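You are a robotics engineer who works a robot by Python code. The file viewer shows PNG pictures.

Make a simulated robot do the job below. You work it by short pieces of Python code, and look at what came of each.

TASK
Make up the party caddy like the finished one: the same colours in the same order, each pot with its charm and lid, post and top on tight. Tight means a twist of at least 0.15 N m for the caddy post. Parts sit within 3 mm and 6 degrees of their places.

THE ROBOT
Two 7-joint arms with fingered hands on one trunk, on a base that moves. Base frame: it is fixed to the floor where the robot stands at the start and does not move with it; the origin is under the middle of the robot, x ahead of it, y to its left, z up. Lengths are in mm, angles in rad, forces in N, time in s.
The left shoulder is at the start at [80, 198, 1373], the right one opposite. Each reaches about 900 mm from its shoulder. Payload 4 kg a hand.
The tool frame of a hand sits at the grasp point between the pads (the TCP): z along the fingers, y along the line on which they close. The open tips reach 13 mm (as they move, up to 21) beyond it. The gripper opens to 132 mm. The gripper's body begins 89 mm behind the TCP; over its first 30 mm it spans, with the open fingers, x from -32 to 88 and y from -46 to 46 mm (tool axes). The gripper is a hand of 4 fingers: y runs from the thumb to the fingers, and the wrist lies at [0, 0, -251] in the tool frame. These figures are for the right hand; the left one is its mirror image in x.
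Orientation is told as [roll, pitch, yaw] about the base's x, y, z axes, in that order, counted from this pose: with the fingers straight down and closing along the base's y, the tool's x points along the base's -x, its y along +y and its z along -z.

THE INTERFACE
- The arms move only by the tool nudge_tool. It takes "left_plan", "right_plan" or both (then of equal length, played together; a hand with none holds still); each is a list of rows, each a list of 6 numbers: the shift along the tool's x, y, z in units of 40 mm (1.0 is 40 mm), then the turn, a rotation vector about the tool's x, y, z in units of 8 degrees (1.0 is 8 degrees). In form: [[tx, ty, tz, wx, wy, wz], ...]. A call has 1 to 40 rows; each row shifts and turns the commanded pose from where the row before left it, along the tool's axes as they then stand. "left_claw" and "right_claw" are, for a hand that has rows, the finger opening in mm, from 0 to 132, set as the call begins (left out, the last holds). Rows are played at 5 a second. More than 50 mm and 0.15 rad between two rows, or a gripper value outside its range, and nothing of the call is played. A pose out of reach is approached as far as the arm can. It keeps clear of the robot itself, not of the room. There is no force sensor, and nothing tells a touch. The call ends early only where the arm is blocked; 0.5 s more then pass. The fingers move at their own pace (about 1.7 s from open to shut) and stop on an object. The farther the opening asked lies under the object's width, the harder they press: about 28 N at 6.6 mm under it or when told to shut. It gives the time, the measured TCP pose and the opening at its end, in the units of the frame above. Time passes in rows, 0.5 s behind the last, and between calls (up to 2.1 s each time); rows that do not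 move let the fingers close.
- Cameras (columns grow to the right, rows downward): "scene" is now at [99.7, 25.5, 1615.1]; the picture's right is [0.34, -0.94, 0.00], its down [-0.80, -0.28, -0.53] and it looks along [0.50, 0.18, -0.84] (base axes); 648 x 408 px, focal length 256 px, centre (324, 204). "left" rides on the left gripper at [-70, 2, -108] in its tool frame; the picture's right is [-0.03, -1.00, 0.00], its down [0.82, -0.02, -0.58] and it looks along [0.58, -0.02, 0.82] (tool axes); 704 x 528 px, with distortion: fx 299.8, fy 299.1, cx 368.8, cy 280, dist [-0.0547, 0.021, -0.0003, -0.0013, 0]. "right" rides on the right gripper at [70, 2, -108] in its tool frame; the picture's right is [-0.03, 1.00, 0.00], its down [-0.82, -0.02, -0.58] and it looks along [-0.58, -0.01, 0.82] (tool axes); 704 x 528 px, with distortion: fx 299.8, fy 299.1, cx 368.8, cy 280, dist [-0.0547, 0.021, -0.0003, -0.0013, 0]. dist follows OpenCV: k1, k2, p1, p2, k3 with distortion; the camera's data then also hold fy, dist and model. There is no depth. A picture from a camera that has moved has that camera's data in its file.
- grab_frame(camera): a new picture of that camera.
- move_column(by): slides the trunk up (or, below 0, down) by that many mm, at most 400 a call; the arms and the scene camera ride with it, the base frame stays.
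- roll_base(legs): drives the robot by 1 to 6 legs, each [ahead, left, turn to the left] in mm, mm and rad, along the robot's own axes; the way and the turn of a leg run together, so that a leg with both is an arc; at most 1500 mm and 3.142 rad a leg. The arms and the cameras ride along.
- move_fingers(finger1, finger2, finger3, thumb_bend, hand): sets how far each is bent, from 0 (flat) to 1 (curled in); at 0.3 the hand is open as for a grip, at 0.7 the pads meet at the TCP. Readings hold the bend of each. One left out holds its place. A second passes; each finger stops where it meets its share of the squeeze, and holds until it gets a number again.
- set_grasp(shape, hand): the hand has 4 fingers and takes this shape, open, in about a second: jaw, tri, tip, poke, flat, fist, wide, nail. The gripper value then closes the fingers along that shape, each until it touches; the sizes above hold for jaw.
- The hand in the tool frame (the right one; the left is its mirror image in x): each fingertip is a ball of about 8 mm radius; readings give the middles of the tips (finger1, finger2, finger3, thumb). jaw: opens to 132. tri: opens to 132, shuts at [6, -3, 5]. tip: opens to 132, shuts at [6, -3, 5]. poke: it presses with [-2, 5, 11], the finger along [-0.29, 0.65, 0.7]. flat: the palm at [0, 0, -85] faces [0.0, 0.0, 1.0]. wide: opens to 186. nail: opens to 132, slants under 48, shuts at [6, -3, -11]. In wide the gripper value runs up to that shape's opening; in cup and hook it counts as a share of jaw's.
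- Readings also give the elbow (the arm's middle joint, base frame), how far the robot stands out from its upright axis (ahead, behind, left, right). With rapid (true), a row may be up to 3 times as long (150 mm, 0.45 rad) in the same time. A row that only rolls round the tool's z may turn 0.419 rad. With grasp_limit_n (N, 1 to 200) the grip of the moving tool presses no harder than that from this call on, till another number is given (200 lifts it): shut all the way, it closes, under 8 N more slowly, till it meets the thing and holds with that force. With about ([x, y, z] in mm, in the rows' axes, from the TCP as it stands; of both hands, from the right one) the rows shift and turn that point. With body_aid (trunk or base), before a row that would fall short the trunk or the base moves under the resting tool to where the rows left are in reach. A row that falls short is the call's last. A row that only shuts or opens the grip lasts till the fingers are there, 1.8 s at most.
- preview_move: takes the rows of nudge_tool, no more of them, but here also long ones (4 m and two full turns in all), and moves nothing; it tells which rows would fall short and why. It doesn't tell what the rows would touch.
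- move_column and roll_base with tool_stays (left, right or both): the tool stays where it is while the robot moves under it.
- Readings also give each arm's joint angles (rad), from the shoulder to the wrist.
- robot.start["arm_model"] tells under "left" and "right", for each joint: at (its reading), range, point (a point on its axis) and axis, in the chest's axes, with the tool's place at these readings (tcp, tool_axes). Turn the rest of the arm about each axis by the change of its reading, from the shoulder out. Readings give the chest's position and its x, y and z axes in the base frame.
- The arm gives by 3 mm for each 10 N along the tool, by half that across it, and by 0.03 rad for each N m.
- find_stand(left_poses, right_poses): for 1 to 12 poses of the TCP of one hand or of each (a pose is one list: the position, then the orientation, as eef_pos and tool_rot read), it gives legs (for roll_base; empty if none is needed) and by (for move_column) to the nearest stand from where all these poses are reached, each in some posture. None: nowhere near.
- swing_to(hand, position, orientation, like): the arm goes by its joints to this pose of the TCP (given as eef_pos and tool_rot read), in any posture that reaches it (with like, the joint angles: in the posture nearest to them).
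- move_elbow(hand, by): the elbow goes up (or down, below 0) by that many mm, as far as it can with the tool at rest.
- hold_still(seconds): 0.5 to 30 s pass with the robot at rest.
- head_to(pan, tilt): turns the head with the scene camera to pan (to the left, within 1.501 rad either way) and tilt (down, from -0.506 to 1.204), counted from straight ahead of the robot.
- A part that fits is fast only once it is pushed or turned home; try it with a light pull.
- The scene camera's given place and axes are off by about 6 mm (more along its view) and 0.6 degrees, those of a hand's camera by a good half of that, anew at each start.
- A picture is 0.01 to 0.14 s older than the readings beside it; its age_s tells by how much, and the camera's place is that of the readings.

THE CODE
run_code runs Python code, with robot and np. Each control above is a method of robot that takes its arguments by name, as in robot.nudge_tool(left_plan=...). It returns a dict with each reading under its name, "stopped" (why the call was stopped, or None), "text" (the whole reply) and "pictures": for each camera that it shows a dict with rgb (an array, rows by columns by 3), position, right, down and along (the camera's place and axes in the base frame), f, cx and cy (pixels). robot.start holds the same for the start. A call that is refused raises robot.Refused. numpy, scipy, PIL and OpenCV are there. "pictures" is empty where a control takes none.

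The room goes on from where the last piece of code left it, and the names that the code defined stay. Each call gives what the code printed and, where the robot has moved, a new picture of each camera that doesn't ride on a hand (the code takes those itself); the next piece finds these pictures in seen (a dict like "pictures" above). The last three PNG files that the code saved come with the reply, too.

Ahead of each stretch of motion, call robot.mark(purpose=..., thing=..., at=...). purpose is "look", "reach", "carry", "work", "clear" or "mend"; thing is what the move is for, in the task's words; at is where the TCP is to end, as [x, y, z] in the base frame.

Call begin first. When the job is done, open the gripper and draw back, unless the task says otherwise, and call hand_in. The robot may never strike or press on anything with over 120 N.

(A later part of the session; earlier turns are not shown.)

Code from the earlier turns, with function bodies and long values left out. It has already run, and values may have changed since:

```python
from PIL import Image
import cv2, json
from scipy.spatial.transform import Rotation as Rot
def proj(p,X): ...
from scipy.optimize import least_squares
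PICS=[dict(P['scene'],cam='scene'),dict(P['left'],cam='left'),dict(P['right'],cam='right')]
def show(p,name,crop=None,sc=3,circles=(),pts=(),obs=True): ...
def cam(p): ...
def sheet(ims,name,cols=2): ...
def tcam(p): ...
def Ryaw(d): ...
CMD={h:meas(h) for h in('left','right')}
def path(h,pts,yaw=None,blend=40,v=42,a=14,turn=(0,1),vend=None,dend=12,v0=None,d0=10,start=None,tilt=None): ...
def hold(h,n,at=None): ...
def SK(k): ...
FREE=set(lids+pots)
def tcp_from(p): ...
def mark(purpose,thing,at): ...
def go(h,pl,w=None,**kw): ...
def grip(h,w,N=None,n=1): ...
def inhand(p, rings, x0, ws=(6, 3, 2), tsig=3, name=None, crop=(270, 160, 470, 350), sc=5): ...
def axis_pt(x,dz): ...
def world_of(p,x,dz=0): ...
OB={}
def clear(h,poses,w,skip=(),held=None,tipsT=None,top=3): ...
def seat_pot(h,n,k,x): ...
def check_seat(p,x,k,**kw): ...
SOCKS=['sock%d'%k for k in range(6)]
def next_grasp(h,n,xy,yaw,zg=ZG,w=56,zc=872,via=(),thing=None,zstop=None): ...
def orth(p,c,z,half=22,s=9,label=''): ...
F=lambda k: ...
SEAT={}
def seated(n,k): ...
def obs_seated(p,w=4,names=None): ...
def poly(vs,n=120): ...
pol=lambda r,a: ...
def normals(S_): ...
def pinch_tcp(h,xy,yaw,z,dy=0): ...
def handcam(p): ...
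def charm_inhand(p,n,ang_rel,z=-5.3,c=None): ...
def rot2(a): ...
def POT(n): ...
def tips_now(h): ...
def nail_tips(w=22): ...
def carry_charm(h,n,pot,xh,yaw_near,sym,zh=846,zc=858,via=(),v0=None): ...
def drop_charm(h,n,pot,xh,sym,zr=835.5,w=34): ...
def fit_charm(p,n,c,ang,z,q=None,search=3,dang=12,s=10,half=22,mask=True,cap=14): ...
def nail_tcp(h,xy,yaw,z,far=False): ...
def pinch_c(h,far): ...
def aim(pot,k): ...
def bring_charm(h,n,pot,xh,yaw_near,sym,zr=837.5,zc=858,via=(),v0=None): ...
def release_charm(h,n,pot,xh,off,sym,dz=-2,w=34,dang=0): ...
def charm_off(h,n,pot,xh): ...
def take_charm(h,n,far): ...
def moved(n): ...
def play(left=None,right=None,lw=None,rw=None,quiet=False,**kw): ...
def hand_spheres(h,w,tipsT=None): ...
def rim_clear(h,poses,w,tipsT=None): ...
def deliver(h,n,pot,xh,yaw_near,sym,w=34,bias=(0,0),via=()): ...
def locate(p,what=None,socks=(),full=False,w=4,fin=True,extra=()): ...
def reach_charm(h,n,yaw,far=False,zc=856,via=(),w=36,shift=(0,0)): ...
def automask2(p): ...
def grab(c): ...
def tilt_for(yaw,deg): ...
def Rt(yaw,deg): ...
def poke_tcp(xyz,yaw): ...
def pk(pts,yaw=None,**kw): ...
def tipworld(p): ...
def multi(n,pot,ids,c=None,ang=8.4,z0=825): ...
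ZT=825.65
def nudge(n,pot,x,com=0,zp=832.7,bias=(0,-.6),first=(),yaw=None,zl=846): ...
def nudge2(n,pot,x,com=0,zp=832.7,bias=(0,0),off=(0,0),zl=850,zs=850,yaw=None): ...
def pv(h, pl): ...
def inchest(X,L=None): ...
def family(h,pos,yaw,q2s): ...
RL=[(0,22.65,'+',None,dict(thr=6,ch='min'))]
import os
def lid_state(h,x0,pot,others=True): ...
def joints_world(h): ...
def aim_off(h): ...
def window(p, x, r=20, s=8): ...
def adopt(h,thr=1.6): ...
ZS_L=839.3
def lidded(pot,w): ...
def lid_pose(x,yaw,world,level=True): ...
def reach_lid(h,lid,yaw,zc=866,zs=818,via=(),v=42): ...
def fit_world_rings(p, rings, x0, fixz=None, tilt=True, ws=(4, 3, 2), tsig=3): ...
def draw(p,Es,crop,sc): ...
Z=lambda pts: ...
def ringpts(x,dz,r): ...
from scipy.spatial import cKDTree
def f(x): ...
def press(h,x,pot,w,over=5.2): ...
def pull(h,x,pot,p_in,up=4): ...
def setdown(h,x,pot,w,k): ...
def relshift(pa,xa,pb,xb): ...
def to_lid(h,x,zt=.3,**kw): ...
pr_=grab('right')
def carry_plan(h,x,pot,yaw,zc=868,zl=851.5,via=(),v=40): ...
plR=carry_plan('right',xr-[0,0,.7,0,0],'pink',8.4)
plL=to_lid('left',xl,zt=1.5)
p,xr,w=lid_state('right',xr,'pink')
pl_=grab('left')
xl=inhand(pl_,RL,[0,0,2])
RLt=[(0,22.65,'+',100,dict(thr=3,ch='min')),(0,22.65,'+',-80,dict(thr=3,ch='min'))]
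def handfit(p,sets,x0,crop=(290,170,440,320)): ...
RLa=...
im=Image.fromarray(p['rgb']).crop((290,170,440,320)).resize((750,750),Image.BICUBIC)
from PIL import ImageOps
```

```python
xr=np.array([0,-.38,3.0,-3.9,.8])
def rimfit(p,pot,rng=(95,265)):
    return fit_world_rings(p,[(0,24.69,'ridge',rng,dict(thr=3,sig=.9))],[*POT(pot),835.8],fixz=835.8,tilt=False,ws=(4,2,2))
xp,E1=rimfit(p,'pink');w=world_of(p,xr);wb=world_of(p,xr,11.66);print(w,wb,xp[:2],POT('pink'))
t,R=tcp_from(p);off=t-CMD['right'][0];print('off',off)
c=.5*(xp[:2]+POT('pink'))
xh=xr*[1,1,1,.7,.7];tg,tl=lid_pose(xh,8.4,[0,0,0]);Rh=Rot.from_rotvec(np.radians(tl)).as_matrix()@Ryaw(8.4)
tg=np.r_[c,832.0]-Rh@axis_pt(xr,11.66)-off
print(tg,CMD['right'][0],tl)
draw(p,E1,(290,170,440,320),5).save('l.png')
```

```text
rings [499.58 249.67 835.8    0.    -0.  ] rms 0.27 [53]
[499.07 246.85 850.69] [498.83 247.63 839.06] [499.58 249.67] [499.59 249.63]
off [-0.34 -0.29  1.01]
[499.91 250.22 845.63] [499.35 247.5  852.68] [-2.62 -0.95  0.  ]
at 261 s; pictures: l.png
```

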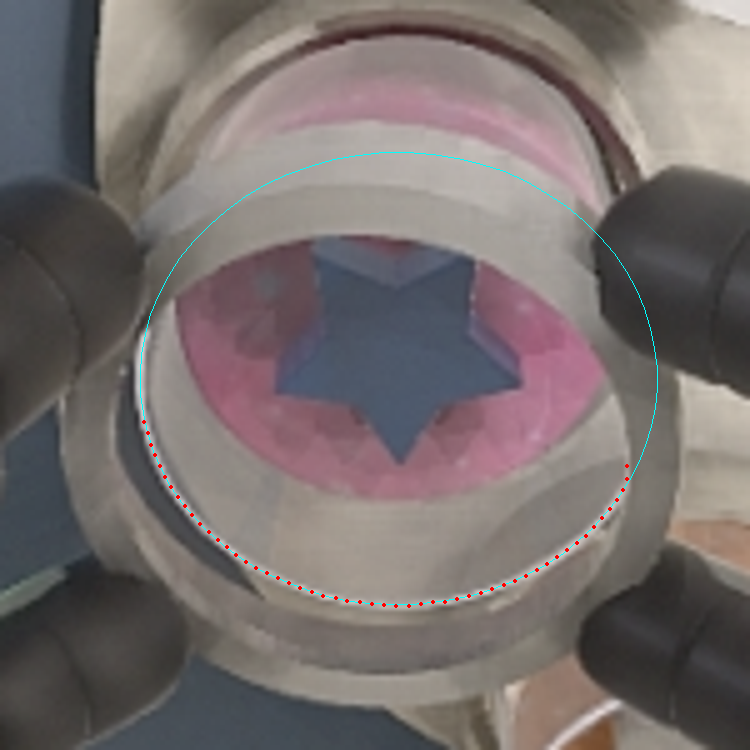

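```python
pl=path('right',[[*tg[:2],CMD['right'][0][2]-.5]],v=2,a=2,tilt=tl);pl+=path('right',[tg],v=3,a=2,tilt=tl,start=pl[-1])
go('right',pl);adopt('right')
def lid_state(h,x0,pot,rings=None,ws=(3,2,1.5)):
    p=grab(h);best=None
    import io,contextlib
    with contextlib.redirect_stdout(io.StringIO()) as f_:
        x=inhand(p,rings or RLb,x0,ws=ws,tsig=10,name='a.png',crop=(290,170,440,320))
    print(f_.getvalue().strip());p['fit']=Image.open('a.png').copy();os.remove('a.png')
    locate(p,extra=obs_seated(p,names=[n for n in SEAT if n!=pot]));w=world_of(p,x)
    t,R=tcp_from(p);ax=R@(axis_pt(x,10)-axis_pt(x,0))/10
    print('LID',w,'off',w[:2]-POT(pot),'tilt',np.degrees(ax[:2]),'tcp seen-cmd',t-CMD[h][0],'w',p['st'][h+'_width'])
    return p,x,w
RLb=[(0,22.65,'a',None,dict(thr=2,ch='min')),(0,27.24,'a',-100,dict(thr=2,ch='min'))]
p,xr,w=lid_state('right',xr,'pink',ws=(2,1.5,1))
sheet([p['fit'],show(p,None,(290,170,440,320),5,obs=False)],'l.png')
```

```text
right t=263.0 pos [500.8 250.6 846.4] err [0.89 0.38 0.77] rpy [-2.64 -0.4   8.42] rerr [0.07 0.17 0.01] w 40.0 q [-0.59 -0.02  0.47  1.52  2.    2.63  1.07] chest z 1317.1
   tips [[17.9, 26.3, 4.0], [-18.5, 26.5, 4.6], [-17.9, -26.1, 4.3], [19.2, -25.6, 3.8]]
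inhand [ 0.02 -0.55  3.18 -4.3   0.61] rms 0.4 [82, 48]
pic 147 corr [ 0.52 -1.58  0.63 -5.16 -2.83 -1.49] +- [0.13 0.16 0.08] n 309 med|r| 0.38
LID [500.46 250.01 842.92] off [0.87 0.38] tilt [-0.14  1.41] tcp seen-cmd [0.43 0.48 0.44] w 40.0
at 263 s; pictures: scene, l.png
```

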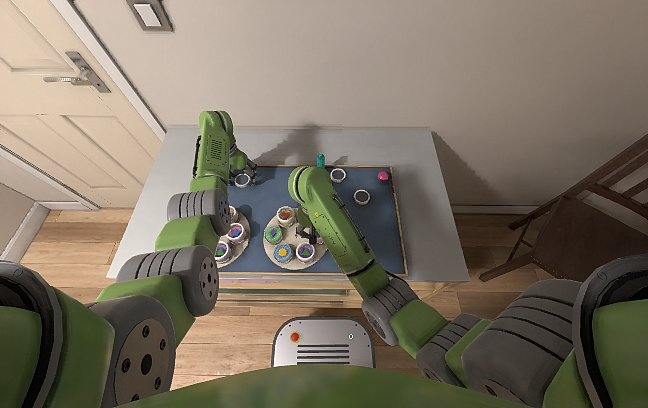

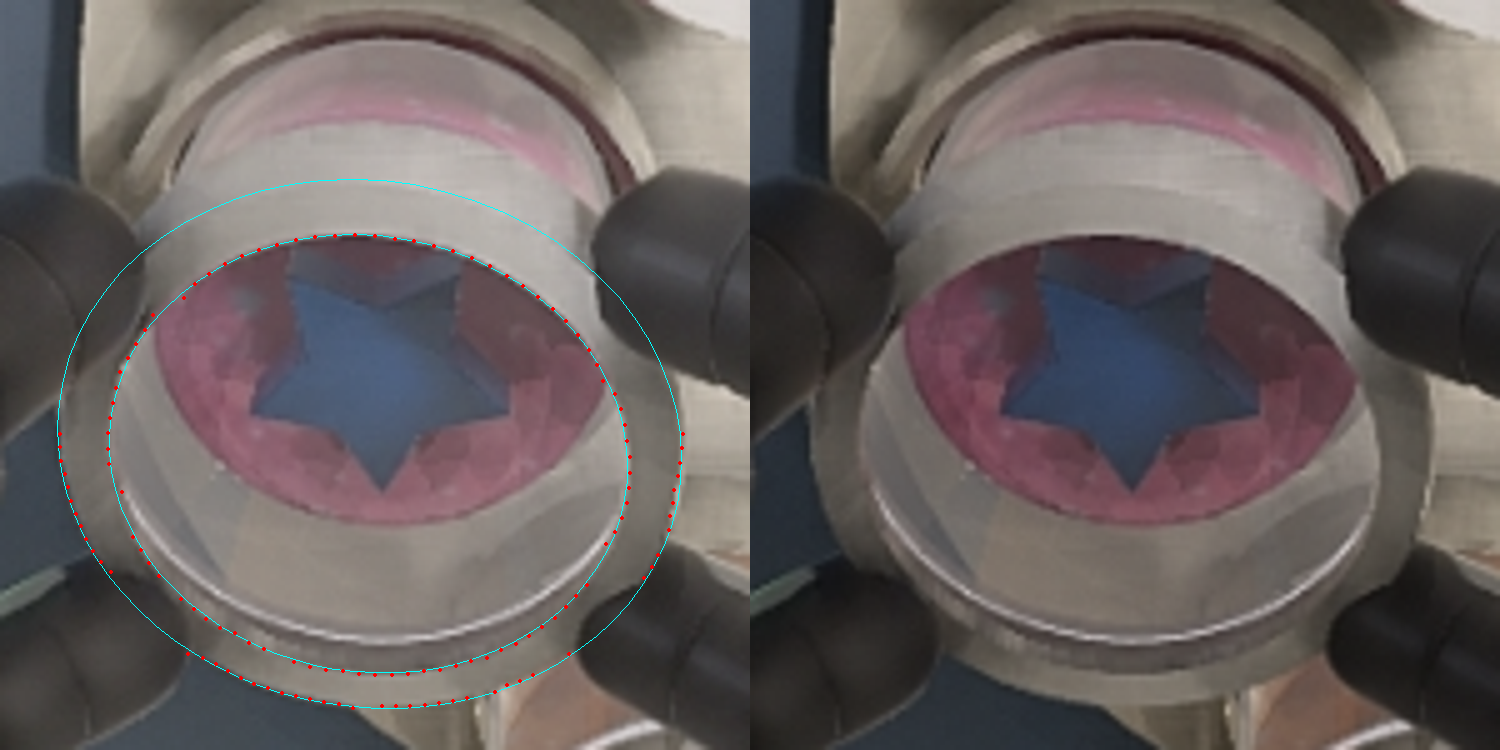

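```python
mark('work','lid of the pink pot: press it home',[*POT('pink'),840])
go('right',path('right',[CMD['right'][0]+[-.7,-.3,ZS_L-w[2]-6.5]],v=3,a=3));adopt('right')
p_in,x_in,w=lid_state('right',[0,-.4,1.5,-1,0],'pink')
sheet([p_in['fit'],show(p_in,None,(290,170,440,320),5,obs=False)],'l.png')
```

```text
right t=264.3 pos [499.3 250.1 841.4] err [0.09 0.18 5.9 ] rpy [-0.23 -0.29  8.48] rerr [-0.18 -0.32  0.08] w 40.1 q [-0.57 -0.02  0.43  1.56  2.09  2.57  1.11] chest z 1316.0
   tips [[17.9, 26.3, 4.0], [-18.5, 26.5, 4.6], [-17.9, -26.1, 4.3], [19.2, -25.0, 4.3]]
inhand [-0.09  0.22  2.6  -0.88 -0.02] rms 0.47 [83, 48]
pic 148 corr [ 0.42  0.33  0.29 -5.44 -2.75 -0.34] +- [0.13 0.15 0.08] n 308 med|r| 0.36
LID [500.07 250.35 838.51] off [0.48 0.72] tilt [0.51 0.5 ] tcp seen-cmd [0.78 0.21 5.6 ] w 40.1
at 264 s; pictures: scene, l.png
```

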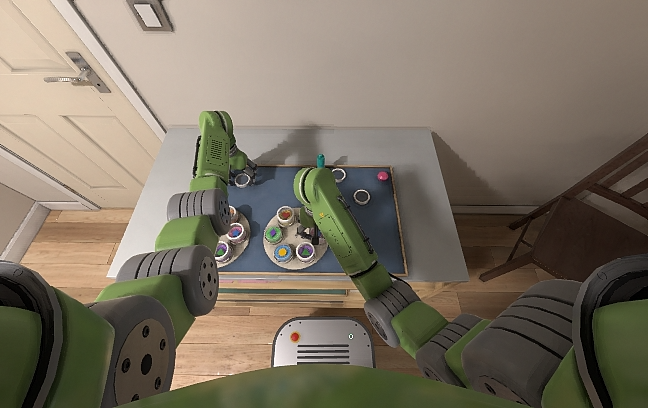

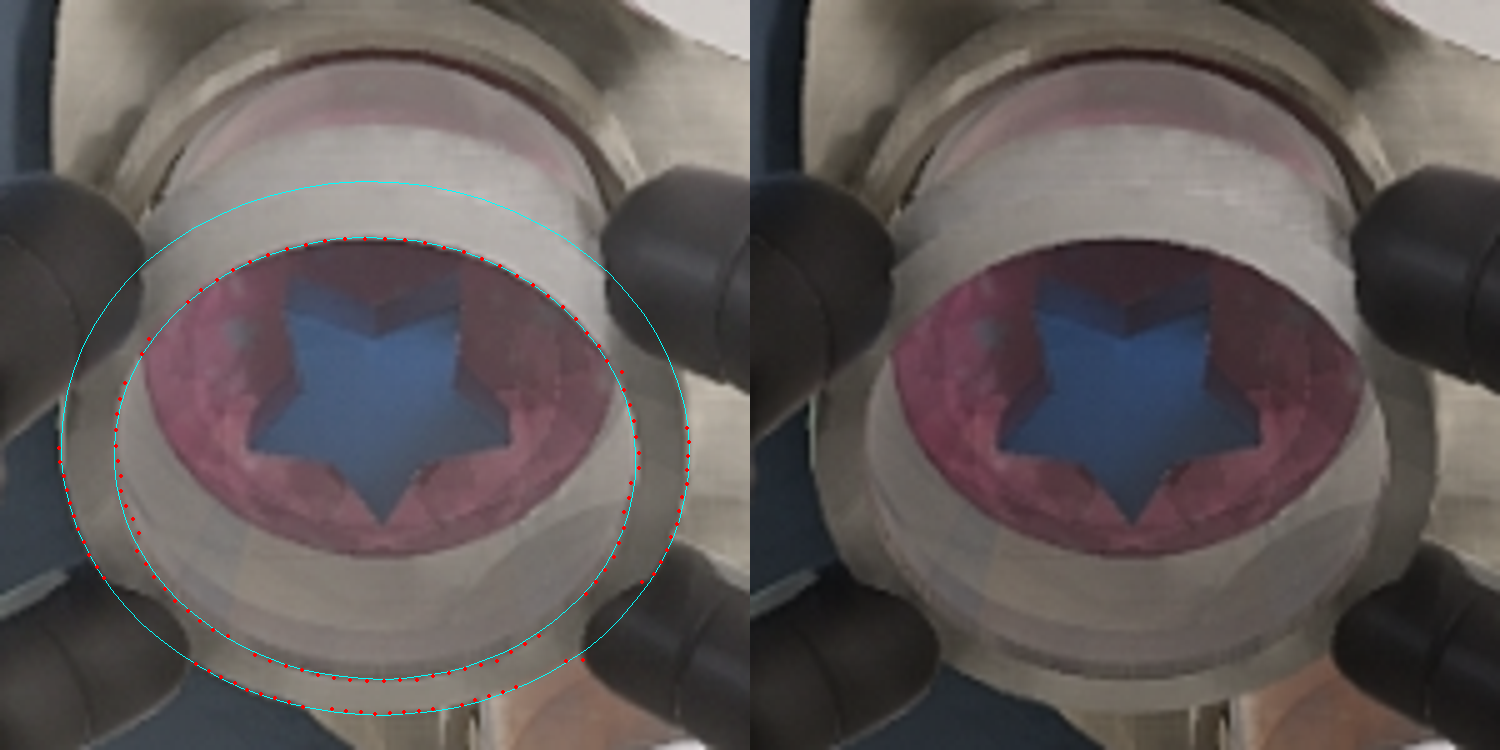

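```python
def pull(h,x,pot,p_in,up=4,N=10):
    mark('work','lid of the %s pot: light pull'%pot,[*POT(pot),844])
    load=tcp_from(p_in)[0][2]-CMD[h][0][2]
    go(h,path(h,[CMD[h][0]+[0,0,load+.5+up]],v=3,a=2),grasp_limit_n=N);adopt(h)
    p,x2,w=lid_state(h,x+[0,0,.5,0,0],pot);a,b=window(p_in,x),window(p,x2);relshift(p_in,x,p,x2)
    sheet([p['fit'].resize((500,500)),show(p_in,None,(290,170,440,320),10/3,obs=False),show(p,None,(290,170,440,320),10/3,obs=False)],'l.png',3)
    return p,x2,w
p,xr,w=pull('right',x_in,'pink',p_in)
```

```text
right t=265.6 pos [499.8 250.2 846.9] err [0.59 0.28 1.29] rpy [-0.17  0.11  8.48] rerr [-0.19  0.09  0.08] w 39.7 q [-0.57 -0.03  0.46  1.55  2.07  2.61  1.08] chest z 1316.4
   tips [[17.9, 26.3, 4.0], [-17.1, 25.7, 4.7], [-17.9, -27.2, 4.1], [18.4, -26.9, 4.8]]
inhand [-0.35 -0.75  4.17 -2.98  1.06] rms 0.51 [80, 54]
pic 149 corr [-0.01 -0.73  0.99 -5.48 -2.05 -2.13] +- [0.13 0.17 0.09] n 324 med|r| 0.4
LID [500.56 249.29 842.63] off [ 0.97 -0.34] tilt [-1.23  2.54] tcp seen-cmd [0.88 0.08 1.19] w 39.7
charm shift under the lid (tool x,y) mm 0.0 0.125 score 0.99
at 266 s; pictures: scene, l.png
```

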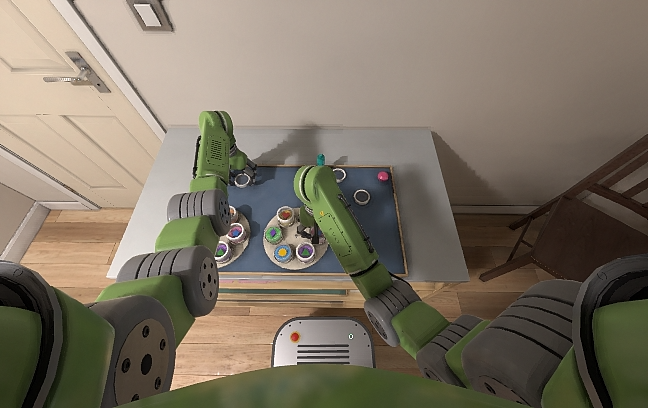

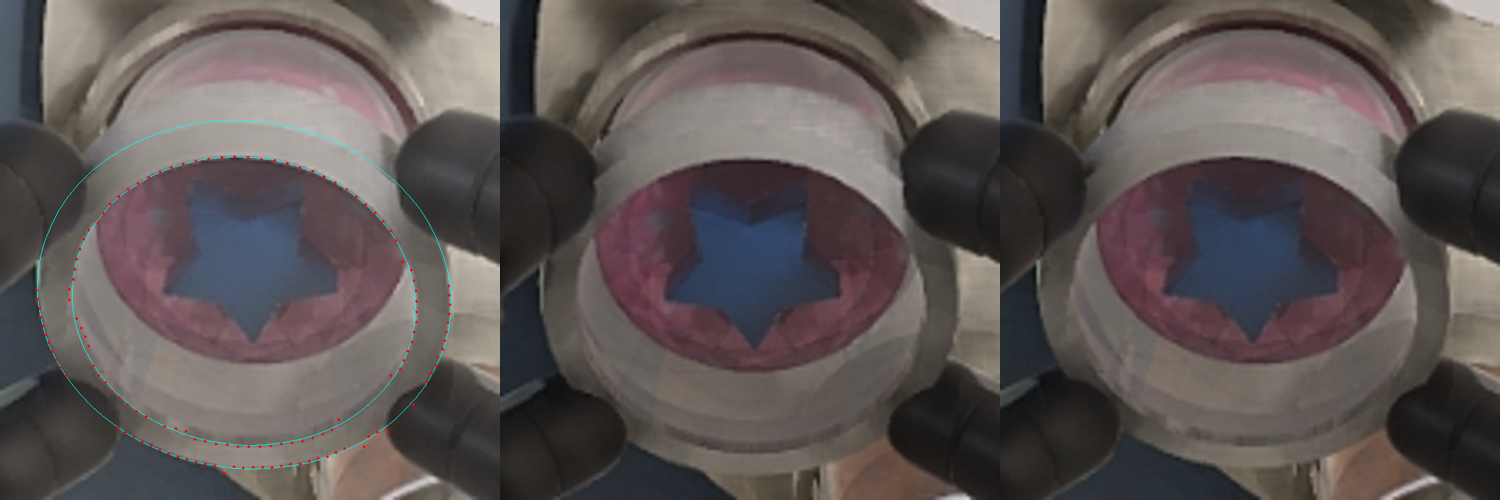

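```python
mark('work','pink pot: set it back',[*POT('pink'),841])
d=np.clip(SK(4)[:2]-w[:2],-1,1)*.6
go('right',path('right',[CMD['right'][0]+[*d,ZS_L-w[2]-2.8]],v=3.5,a=3),quiet=True);adopt('right')
mark('clear','lid of the pink pot',CMD['right'][0])
play(left=hold('left',1),right=hold('right',1),lw=30,rw=53,grasp_limit_n=20)
p,xr,w=lid_state('right',[0,0,1.5,0,0],'pink');relshift(p_in,x_in,p,xr)
xs,Is=fit_charm(p,'star',w[:2],9,ZT,search=4,dang=8);print(xs[:2]-w[:2],xs[2]-8.4)
pl_=grab('left');xl=inhand(pl_,RL,[0,1,2.5],name='a.png',crop=(290,170,440,320))
sheet([p['fit'].resize((500,500)),Is,Image.open('a.png').resize((500,500))],'l.png',3);os.remove('a.png')
```

```text
left t=267.7 pos [673.2 559.2 801.2] err [ 0.46 -0.99  0.52] rpy [  -0.17   -0.06 -171.43] rerr [0.16 0.08 0.17] w 40.7 q [0.16 0.65 0.24 0.63 2.56 1.84 0.81] chest z 1316.0
   tips [[-18.3, 26.6, 3.9], [18.3, 25.4, 4.8], [17.4, -25.7, 3.5], [-18.8, -27.5, 4.6]]
right t=267.7 pos [500.  250.8 839.9] err [1.39 0.29 0.42] rpy [0.06 0.   8.54] rerr [0.06 0.01 0.14] w 53.4 q [-0.57 -0.03  0.43  1.56  2.1   2.58  1.11] chest z 1316.0
   tips [[18.5, 34.7, 5.5], [-18.3, 35.3, 5.9], [-18.0, -34.8, 5.1], [18.9, -34.5, 4.9]]
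inhand [-0.2   0.86  2.11 -0.07 -0.55] rms 0.48 [82, 60]
pic 150 corr [ 0.37 -0.36 -0.24 -4.88 -0.97 -2.64] +- [0.14 0.15 0.08] n 309 med|r| 0.39
LID [499.39 251.03 838.46] off [-0.2  1.4] tilt [0.81 0.02] tcp seen-cmd [ 0.7  -0.35  1.09] w 53.4
charm shift under the lid (tool x,y) mm 0.0 0.0 score 0.99
charm star p 150 [499.94 251.02   8.26] q 0.64
[ 0.55 -0.01] -0.1403831081963567
inhand [-0.33  0.14  2.33 -0.8   0.69] rms 0.28 [84]
at 268 s; pictures: scene, l.png
```

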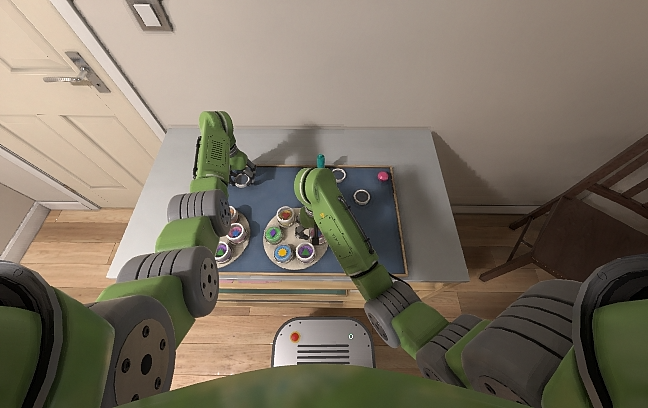

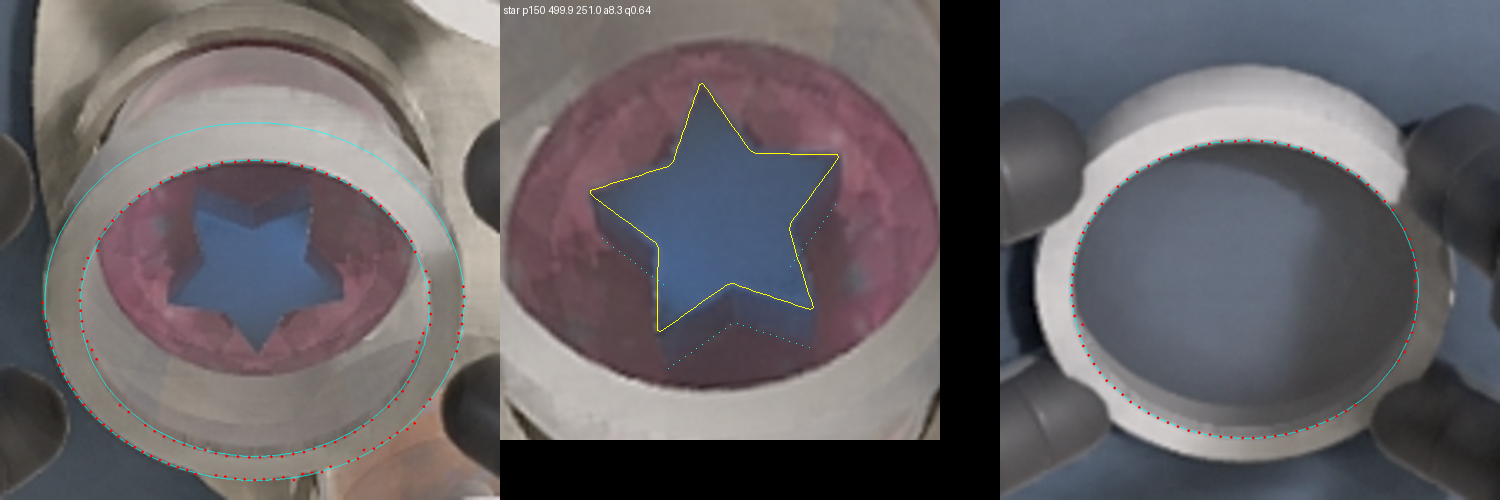

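```python
lidded('pink',w);FREE.discard('lidF');OB.pop('lidF')
plR=reach_lid('right','lidC',45);plL=carry_plan('left',xl,'green',-171.6,zl=852.5)
print(len(plR),len(plL),clear('right',plR,53,skip=SOCKS),clear('left',plL,40,held=(27.3,14),skip=SOCKS))
mark('carry','lid for the green pot',plL[-1][0])
play(left=plL,right=plR);adopt('left');adopt('right')
p,xl,w=lid_state('left',xl,'green',ws=(4,3,2,1.5))
pr_=grab('right');xr=inhand(pr_,RL,[0,0,18])
xp,E1=rimfit(p,'green');print(world_of(p,xl,11.66),POT('green'))
sheet([show(p,None,(0,0,704,528),1),p['fit'],draw(p,E1,(290,170,440,320),4),show(pr_,None,(0,0,704,528),1,obs=False)],'l.png')
```

```text
10 13 [('pink', 2.7), ('purple', 6.4), ('orange', 9.2)] [('green', 4.8), ('yellow', 10.9), ('blue', 15.1)]
left t=270.8 pos [477.3 388.5 854.4] err [-0.99 -0.88 -0.43] rpy [  -0.29   -0.06 -171.43] rerr [0.27 0.1  0.17] w 30.0 q [-0.14 -0.46  0.94  1.45  2.15  2.49  0.71] chest z 1317.5
   tips [[-18.0, 25.1, 5.7], [17.7, 23.5, 4.3], [18.0, -23.0, 5.1], [-17.6, -21.9, 4.1]]
right t=270.8 pos [669.5 125.4 817.8] err [-0.75  0.69 -0.2 ] rpy [-0.06  0.23 44.69] rerr [-0.2   0.12 -0.31] w 52.4 q [-0.13  0.27  0.37  1.13  2.35  2.22  0.29] chest z 1317.5
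   tips [[17.8, 35.7, 5.9], [-17.8, 34.0, 5.9], [-18.0, -34.8, 5.1], [19.2, -34.7, 6.0]]
adopt left [ 0.   -1.72  0.  ]
inhand [-1.35  0.55  1.62  4.04  0.82] rms 0.87 [43, 19]
pic 152 corr [ 0.43  0.52  0.11 -1.17  0.43 -1.71] +- [0.13 0.19 0.09] n 290 med|r| 0.23
LID [475.92 387.78 854.9 ] off [-2.06 -1.41] tilt [0.22 4.23] tcp seen-cmd [-1.11  0.86  1.69] w 30.0
inhand [ 0.22 -0.34 18.86 -0.22 -0.67] rms 0.32 [89]
rings [476.98 388.71 835.8    0.    -0.  ] rms 0.23 [25]
[475.97 388.64 843.27] [477.99 389.19]
at 271 s; pictures: scene, l.png
```

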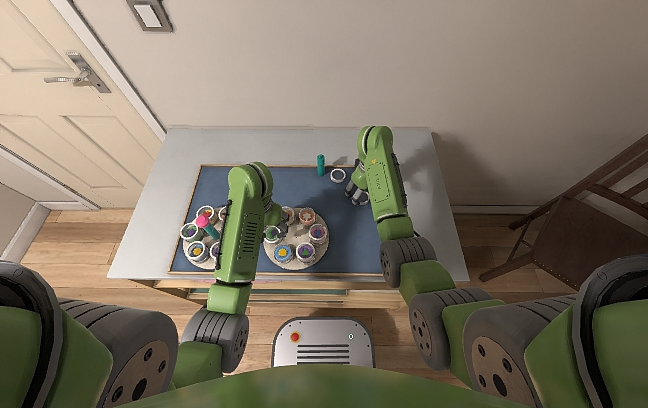

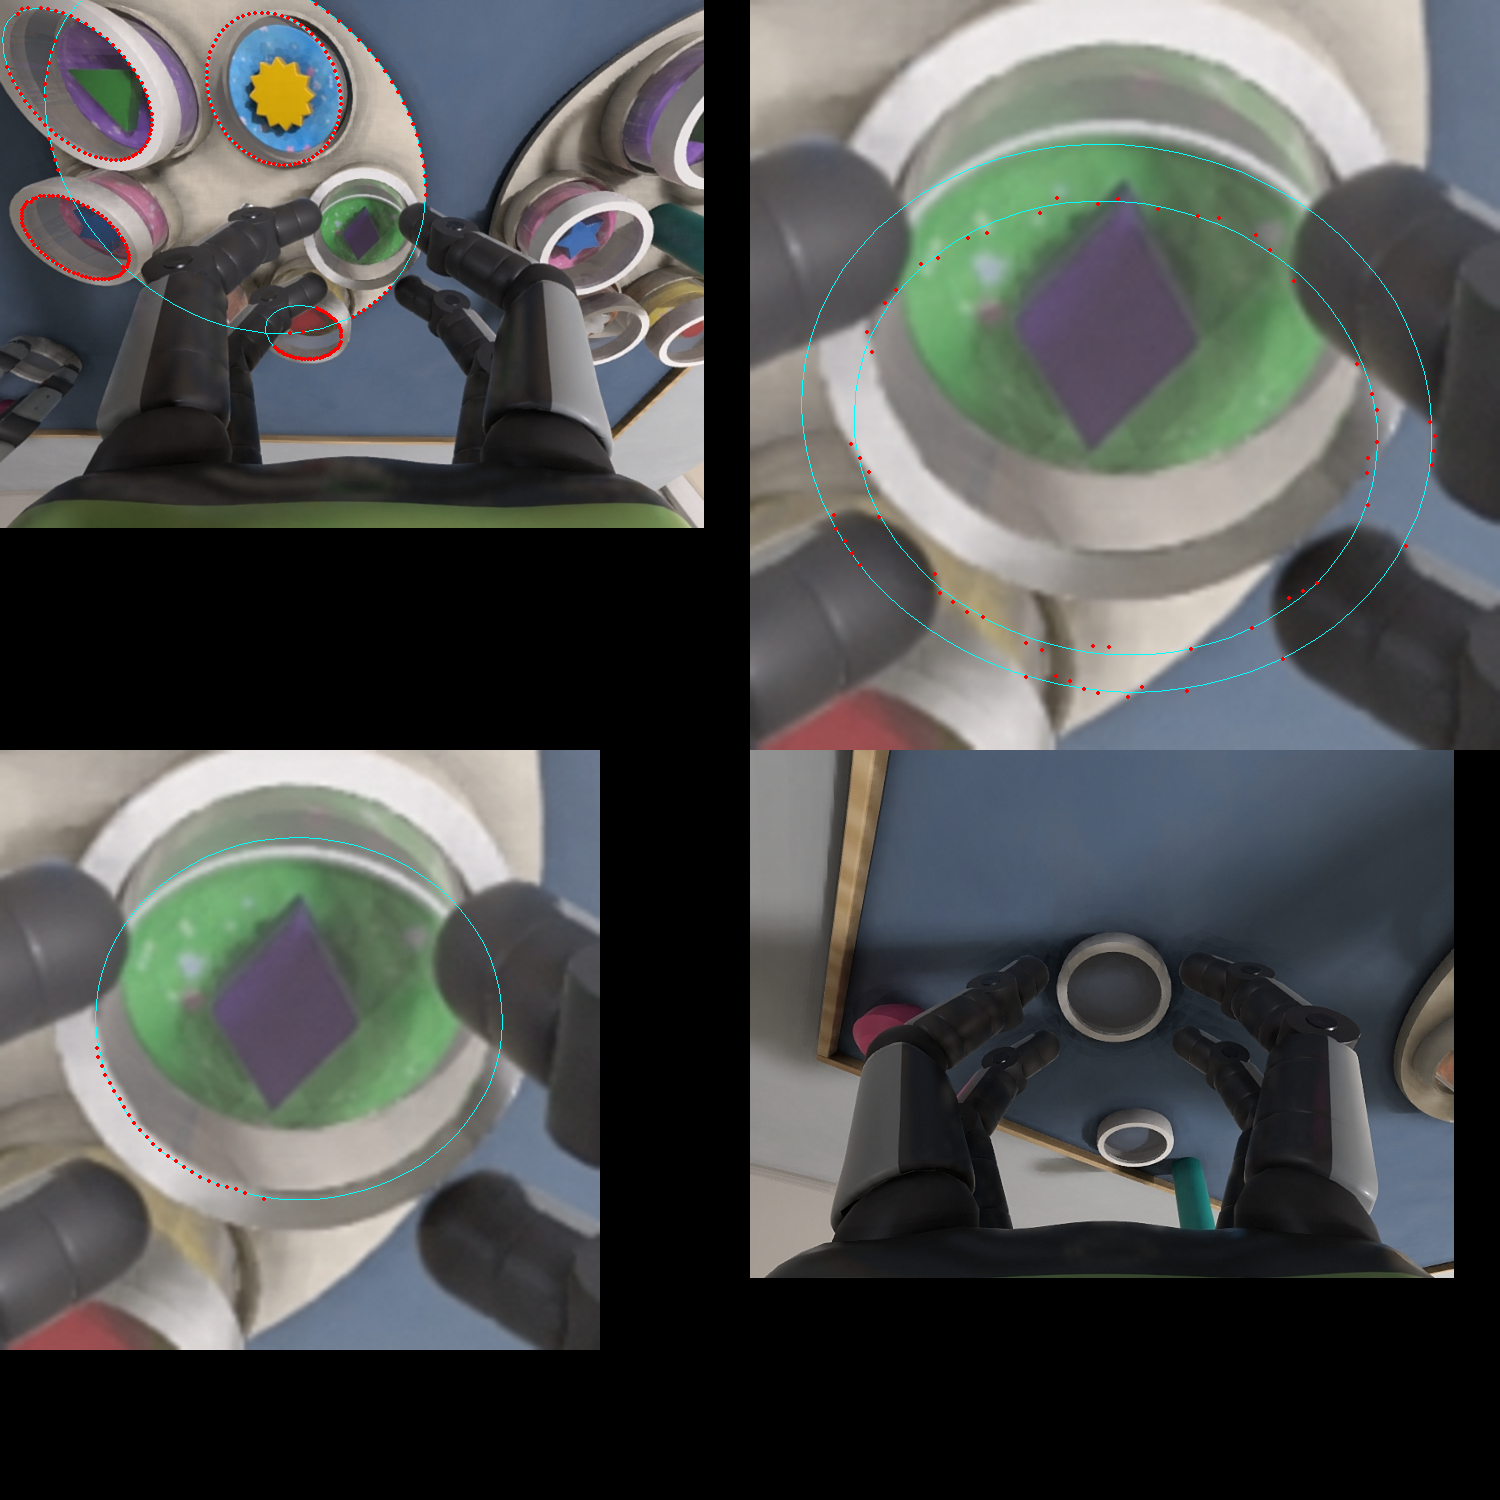

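```python
p=grab('left');locate(p,extra=obs_seated(p,names=[n for n in SEAT if n!='green']))
t,R=tcp_from(p);print(t,t-CMD['left'][0]);print((np.array(p['st']['left_fingertips'])@R.T+t).round(1),p['st']['left_width'])
sheet([show(p,None,(290,150,440,300),5,obs=False,circles=[np.r_[POT('green'),835.8,24.7]]),show(p,None,(290,150,440,300),5,obs=False),show(grab('scene'),None,(235,190,325,280),8,obs=False),show(grab('right'),None,(584,250,704,370),6,obs=False)],'l.png')
```

```text
pic 154 corr [ 0.44  0.54  0.11 -1.11  0.38 -1.7 ] +- [0.13 0.19 0.09] n 286 med|r| 0.22
[477.18 388.52 856.52] [-1.11  0.86  1.7 ]
[[463.1 361.  850.8]
 [498.2 367.9 852.2]
 [491.5 414.  851.5]
 [456.5 407.5 852.5]] 30.0
at 271 s; pictures: l.png
```

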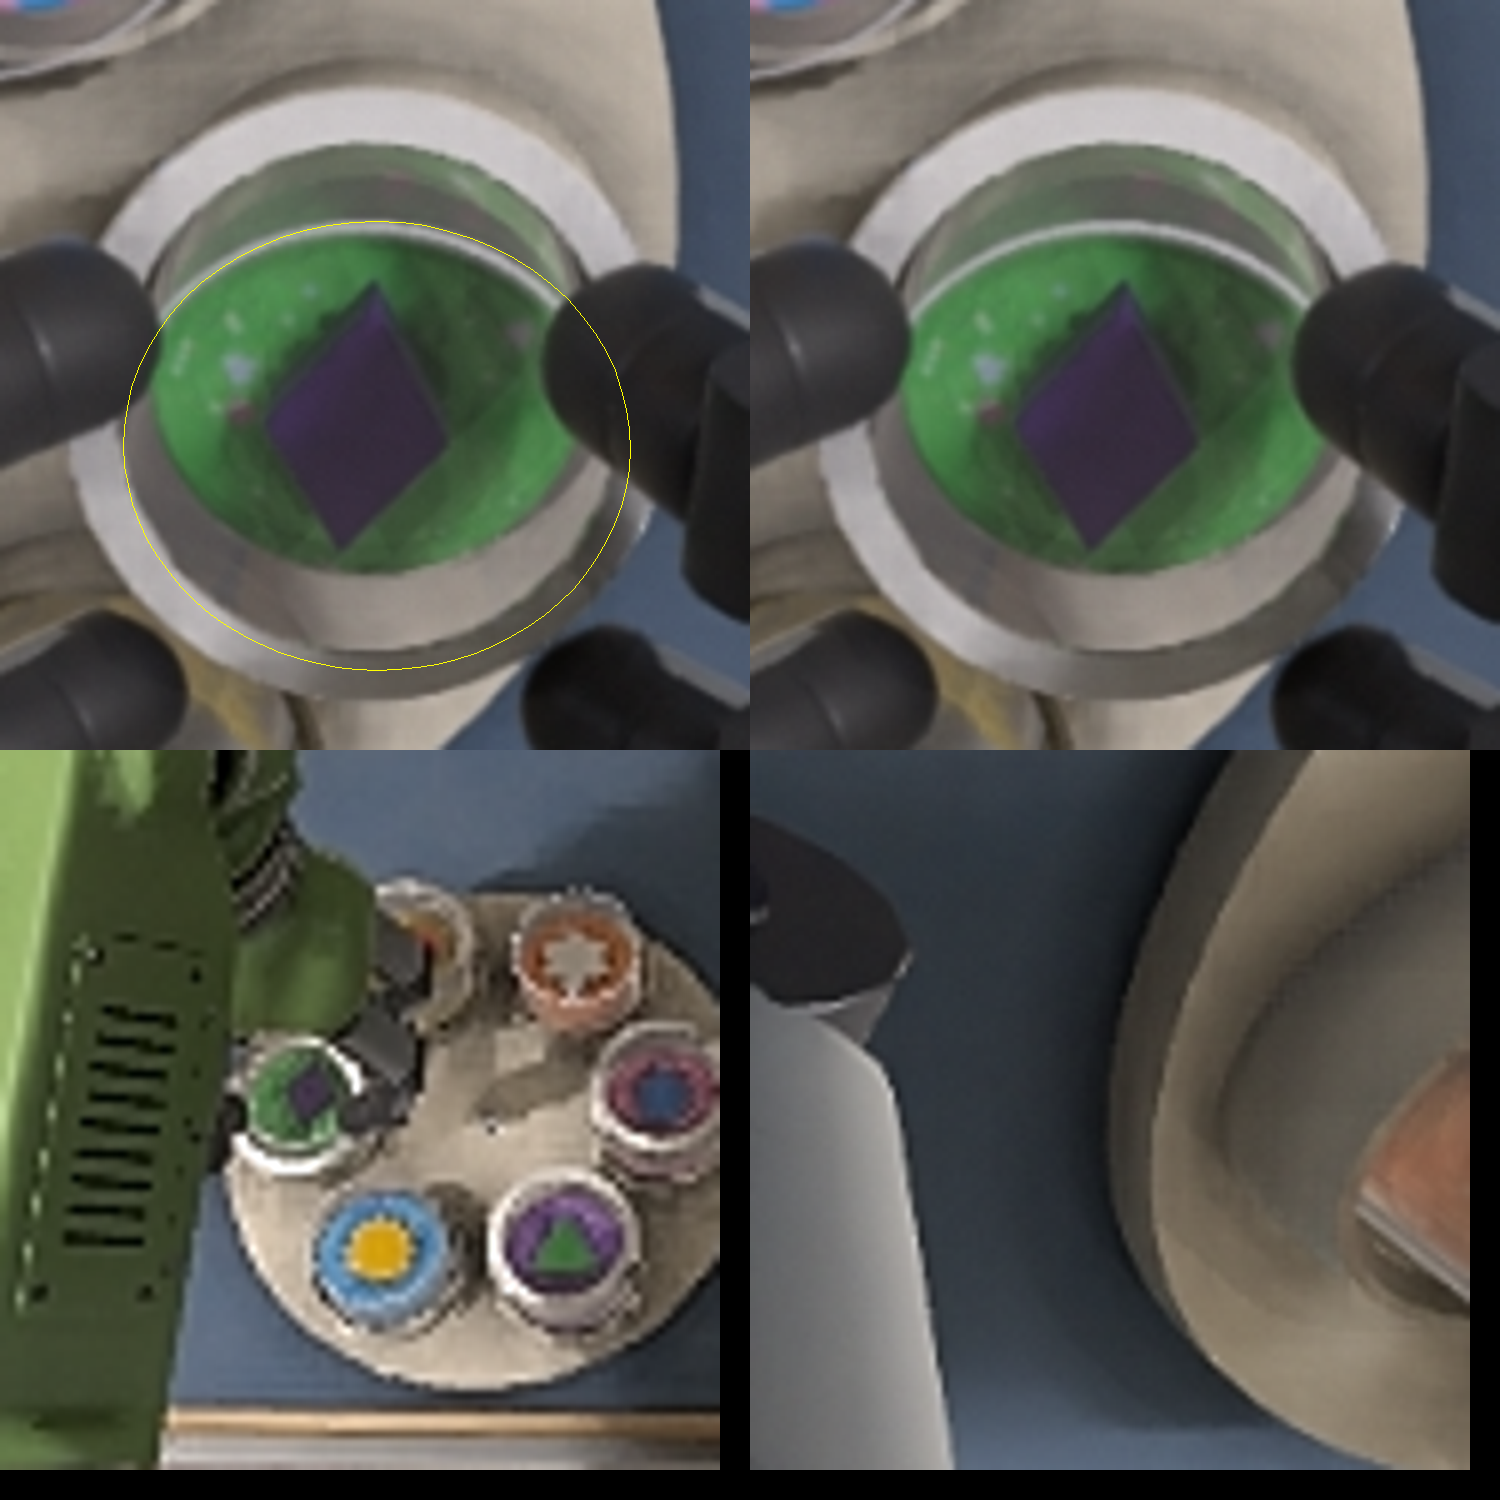

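```python
def worldfit(p,sets,x0,crop,sc=5):
    q=cam(p);Z=lambda pts:(np.array(pts,float)/sc+crop[:2]-.5);th=np.linspace(0,2*np.pi,2881)
    def rp(x,dz,r): return proj(q,np.stack([r*np.cos(th),r*np.sin(th),np.full(len(th),float(dz))],1)@cv2.Rodrigues(np.radians([x[3],x[4],0.]))[0].T+x[:3])
    def f(x):
        o=[]
        for dz,r,m in sets:
            c=rp(x,dz,r);m=Z(m);i=cKDTree(c).query(m)[1];t=c[(i+3)%2880]-c[(i-3)%2880];t/=np.linalg.norm(t,axis=1)[:,None];o.append((m-c[i])[:,0]*t[:,1]-(m-c[i])[:,1]*t[:,0])
        return np.concatenate(o)
    s=least_squares(f,np.array(x0,float),jac=lambda x:np.stack([(f(x+e*.1)-f(x-e*.1))/.2 for e in np.eye(5)],1));print('worldfit',s.x,np.sqrt(np.mean(s.fun**2)).round(2));return s.x
inn=[(375,143),(300,153),(230,185),(180,235),(155,280),(440,152),(500,183),(555,240),(575,270),(122,430),(128,490),(160,555),(220,610),(300,645),(370,652),(450,640),(520,600),(570,550),(605,480)]
out=[(375,87),(280,98),(200,135),(130,205),(100,245),(470,100),(550,145),(610,210),(640,260),(70,440),(78,510),(115,585),(200,660),(290,692),(370,699),(450,688),(520,660),(590,600),(635,535)]
LRa=[(0,22.65,'a',(-180,177),dict(thr=3,ch='min')),(0,27.24,'a',(-180,177),dict(thr=3,ch='min'))]
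sols=[]
for t0 in([0,-20],[0,-50],[20,-30],[-20,-30]):
    x_=worldfit(p,[(0,22.65,inn),(0,27.24,out)],[472,388,840,*t0],(290,150))
    x_,E=fit_world_rings(p,LRa,x_,ws=(1.5,1.5),tsig=200);sols.append((x_,E))
xg,E=sols[0]
ps=grab('scene');q=cam(ps)
def ring3(x,dz,r): th=np.linspace(0,2*np.pi,73);return np.stack([r*np.cos(th),r*np.sin(th),np.full(len(th),float(dz))],1)@cv2.Rodrigues(np.radians([x[3],x[4],0.]))[0].T+x[:3]
sheet([draw(p,E+[(proj(cam(p),ring3(xg,-11.66,27.24)),[])],(290,150,440,300),5),draw(ps,[(proj(q,ring3(xg,0,25)),[]),(proj(q,ring3(np.r_[POT('purple'),839.2,0,0],0,25)),[])],(235,190,325,280),8)],'l.png')
for dz in(0,-11.66): P_=ring3(xg,dz,27.24);print(P_[[0,18,36,54]].round(1))
```

```text
worldfit [467.4  387.23 845.04  -7.44 -21.39] 0.73
rings [467.59 386.98 844.23  -1.52 -21.5 ] rms 0.37 [96, 89]
worldfit [467.4  387.23 845.04  -7.44 -21.39] 0.73
rings [467.59 386.98 844.23  -1.52 -21.5 ] rms 0.37 [96, 89]
worldfit [467.17 385.68 844.3   13.25 -27.69] 0.87
rings [467.3  386.4  843.8    6.85 -27.12] rms 0.44 [98, 90]
worldfit [467.4  387.23 845.04  -7.44 -21.39] 0.73
rings [467.59 386.98 844.23  -1.52 -21.5 ] rms 0.37 [96, 89]
[[492.9 387.1 854.2]
 [467.7 414.2 843.5]
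 [442.2 386.8 834.3]
 [467.5 359.8 844.9]]
[[497.2 386.8 843.4]
 [472.  413.9 832.7]
 [446.5 386.5 823.4]
 [471.7 359.5 834.1]]
at 271 s; pictures: l.png
```

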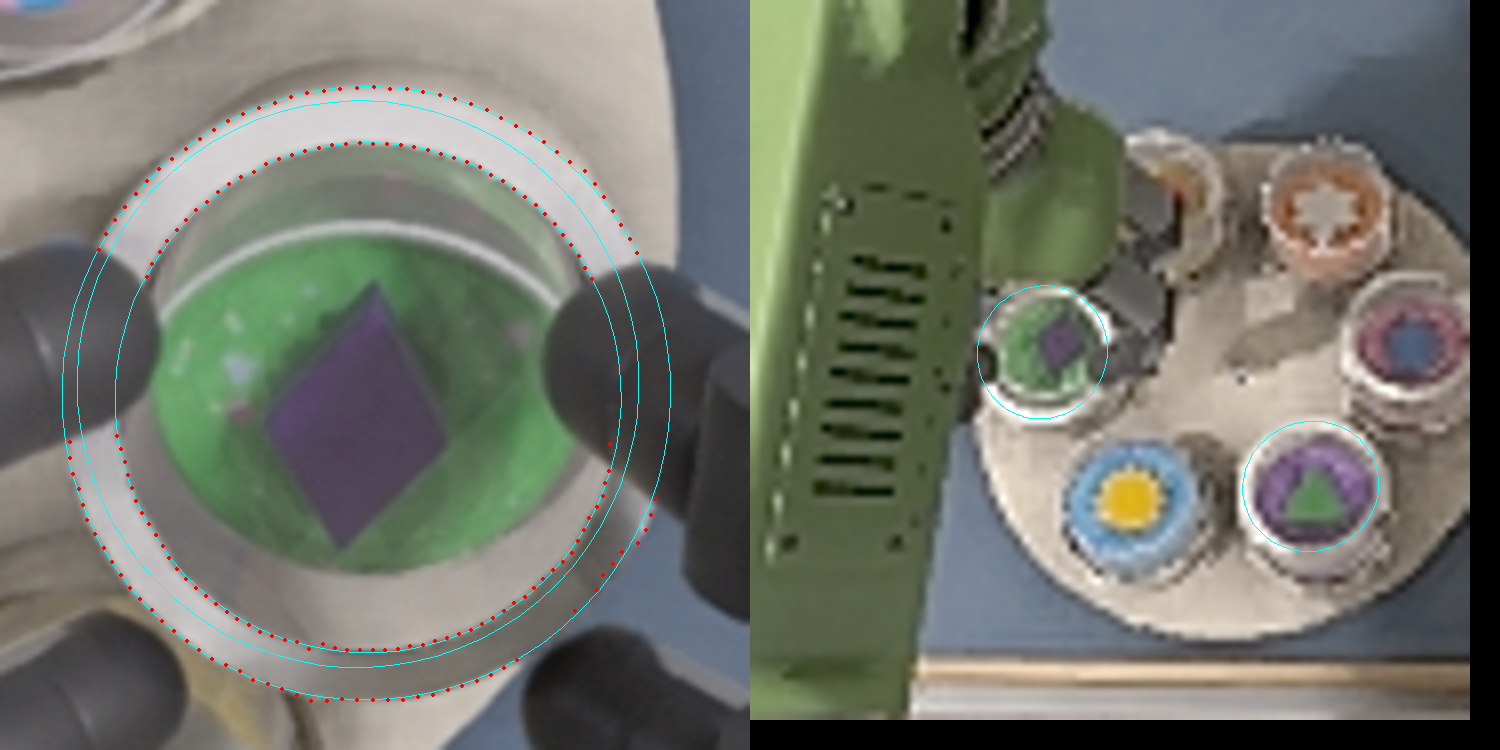

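```python
Rg=cv2.Rodrigues(np.radians([xg[3],xg[4],0.]))[0];ng=Rg[:,2];print(ng)
for yaw in(-185,-171.6,-160,-150):
    R=Rg@Ryaw(yaw)
    for dz in(0,1):
        ps=(xg[:3]+ng*dz,R);print(yaw,dz,[(w_,clear('left',ps,w_,skip=SOCKS,top=2)) for w_ in(40,50)])
pl=path('left',[CMD['left'][0]+[0,0,9],xg[:3]+ng*18],-163,blend=6,v=8,a=4,turn=(5,1),tilt=np.r_[xg[3:],0]);print(len(pl),pv('left',pl+path('left',[xg[:3]],tilt=np.r_[xg[3:],0],start=pl[-1])))
for p_,R_,_ in pl: print(np.round((np.array([[-18,33,5],[18,33,5],[18,-33,5],[-18,-33,5]])@R_.T+p_-xg[:3])@Rg,0).tolist())
```

```text
[-0.37  0.03  0.93]
-185 0 [(40, [('blue', -5.7), ('green', 2.5)]), (50, [('blue', -7.2), ('green', 4.1)])]
-185 1 [(40, [('blue', -5.4), ('green', 2.9)]), (50, [('blue', -6.3), ('green', 4.9)])]
-171.6 0 [(40, [('blue', 0.2), ('green', 0.6)]), (50, [('blue', 0.2), ('green', 3.3)])]
-171.6 1 [(40, [('blue', 0.4), ('green', 1.5)]), (50, [('blue', 0.5), ('green', 3.9)])]
-160 0 [(40, [('green', -0.3), ('blue', 6.8)]), (50, [('green', 3.3), ('blue', 8.0)])]
-160 1 [(40, [('green', 0.4), ('blue', 6.9)]), (50, [('green', 3.8), ('blue', 7.9)])]
-150 0 [(40, [('green', -0.3), ('blue', 12.6)]), (50, [('green', 3.9), ('yellow', 13.0)])]
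-150 1 [(40, [('green', 0.2), ('blue', 12.4)]), (50, [('green', 4.2), ('yellow', 13.9)])]
5 ok
[[1.0, -35.0, 8.0], [34.0, -29.0, -5.0], [25.0, 36.0, 0.0], [-8.0, 30.0, 13.0]]
[[1.0, -35.0, 12.0], [35.0, -29.0, 1.0], [25.0, 36.0, 6.0], [-9.0, 30.0, 17.0]]
[[-2.0, -36.0, 13.0], [32.0, -28.0, 7.0], [18.0, 36.0, 10.0], [-17.0, 28.0, 16.0]]
[[-6.0, -37.0, 13.0], [29.0, -27.0, 11.0], [11.0, 37.0, 12.0], [-24.0, 27.0, 14.0]]
[[-8.0, -37.0, 13.0], [27.0, -26.0, 13.0], [8.0, 37.0, 13.0], [-27.0, 26.0, 13.0]]
at 271 s; pictures: scene
```

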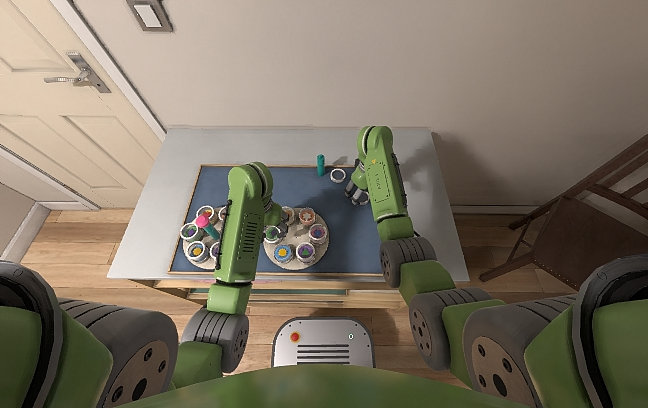

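```python
tl=np.r_[xg[3:],0]
mark('mend','lid askew on the green pot: grip it anew',xg[:3])
go('left',path('left',[CMD['left'][0]+[-1,0,10],xg[:3]+ng*17],-165,blend=6,v=7,a=4,turn=(5,1),tilt=tl),52);adopt('left')
p=grab('left');xl=inhand(p,[(0,22.65,'a',None,dict(thr=3,ch='min')),(0,27.24,'a',None,dict(thr=3,ch='min'))],[0,0,17],ws=(8,5,3,2),tsig=20,name='a.png',crop=(290,160,440,310))
locate(p,extra=obs_seated(p,names=[n for n in SEAT if n!='green']));print(world_of(p,xl),tcp_from(p)[0]-CMD['left'][0])
sheet([Image.open('a.png'),show(p,None,(0,0,704,528),1)],'l.png');os.remove('a.png')
```

```text
left t=272.2 pos [461.7 387.9 860.9] err [0.34 0.48 0.86] rpy [   7.45   20.51 -163.58] rerr [-0.04 -0.22  0.07] w 51.7 q [-0.09 -0.66  0.62  1.99  2.58  1.92  1.16] chest z 1317.5
   tips [[-17.4, 35.1, 5.3], [18.3, 33.1, 4.8], [17.6, -34.1, 5.8], [-18.3, -35.8, 5.9]]
inhand [ 0.71 -1.34 20.23  1.43 -0.82] rms 0.64 [79, 84]
pic 158 corr [-1.07 -0.67  0.47 -0.52 -0.08 -2.51] +- [0.14 0.19 0.13] n 262 med|r| 0.23
[467.9  388.08 843.49] [-1.26 -0.27  2.15]
at 272 s; pictures: scene, l.png
```

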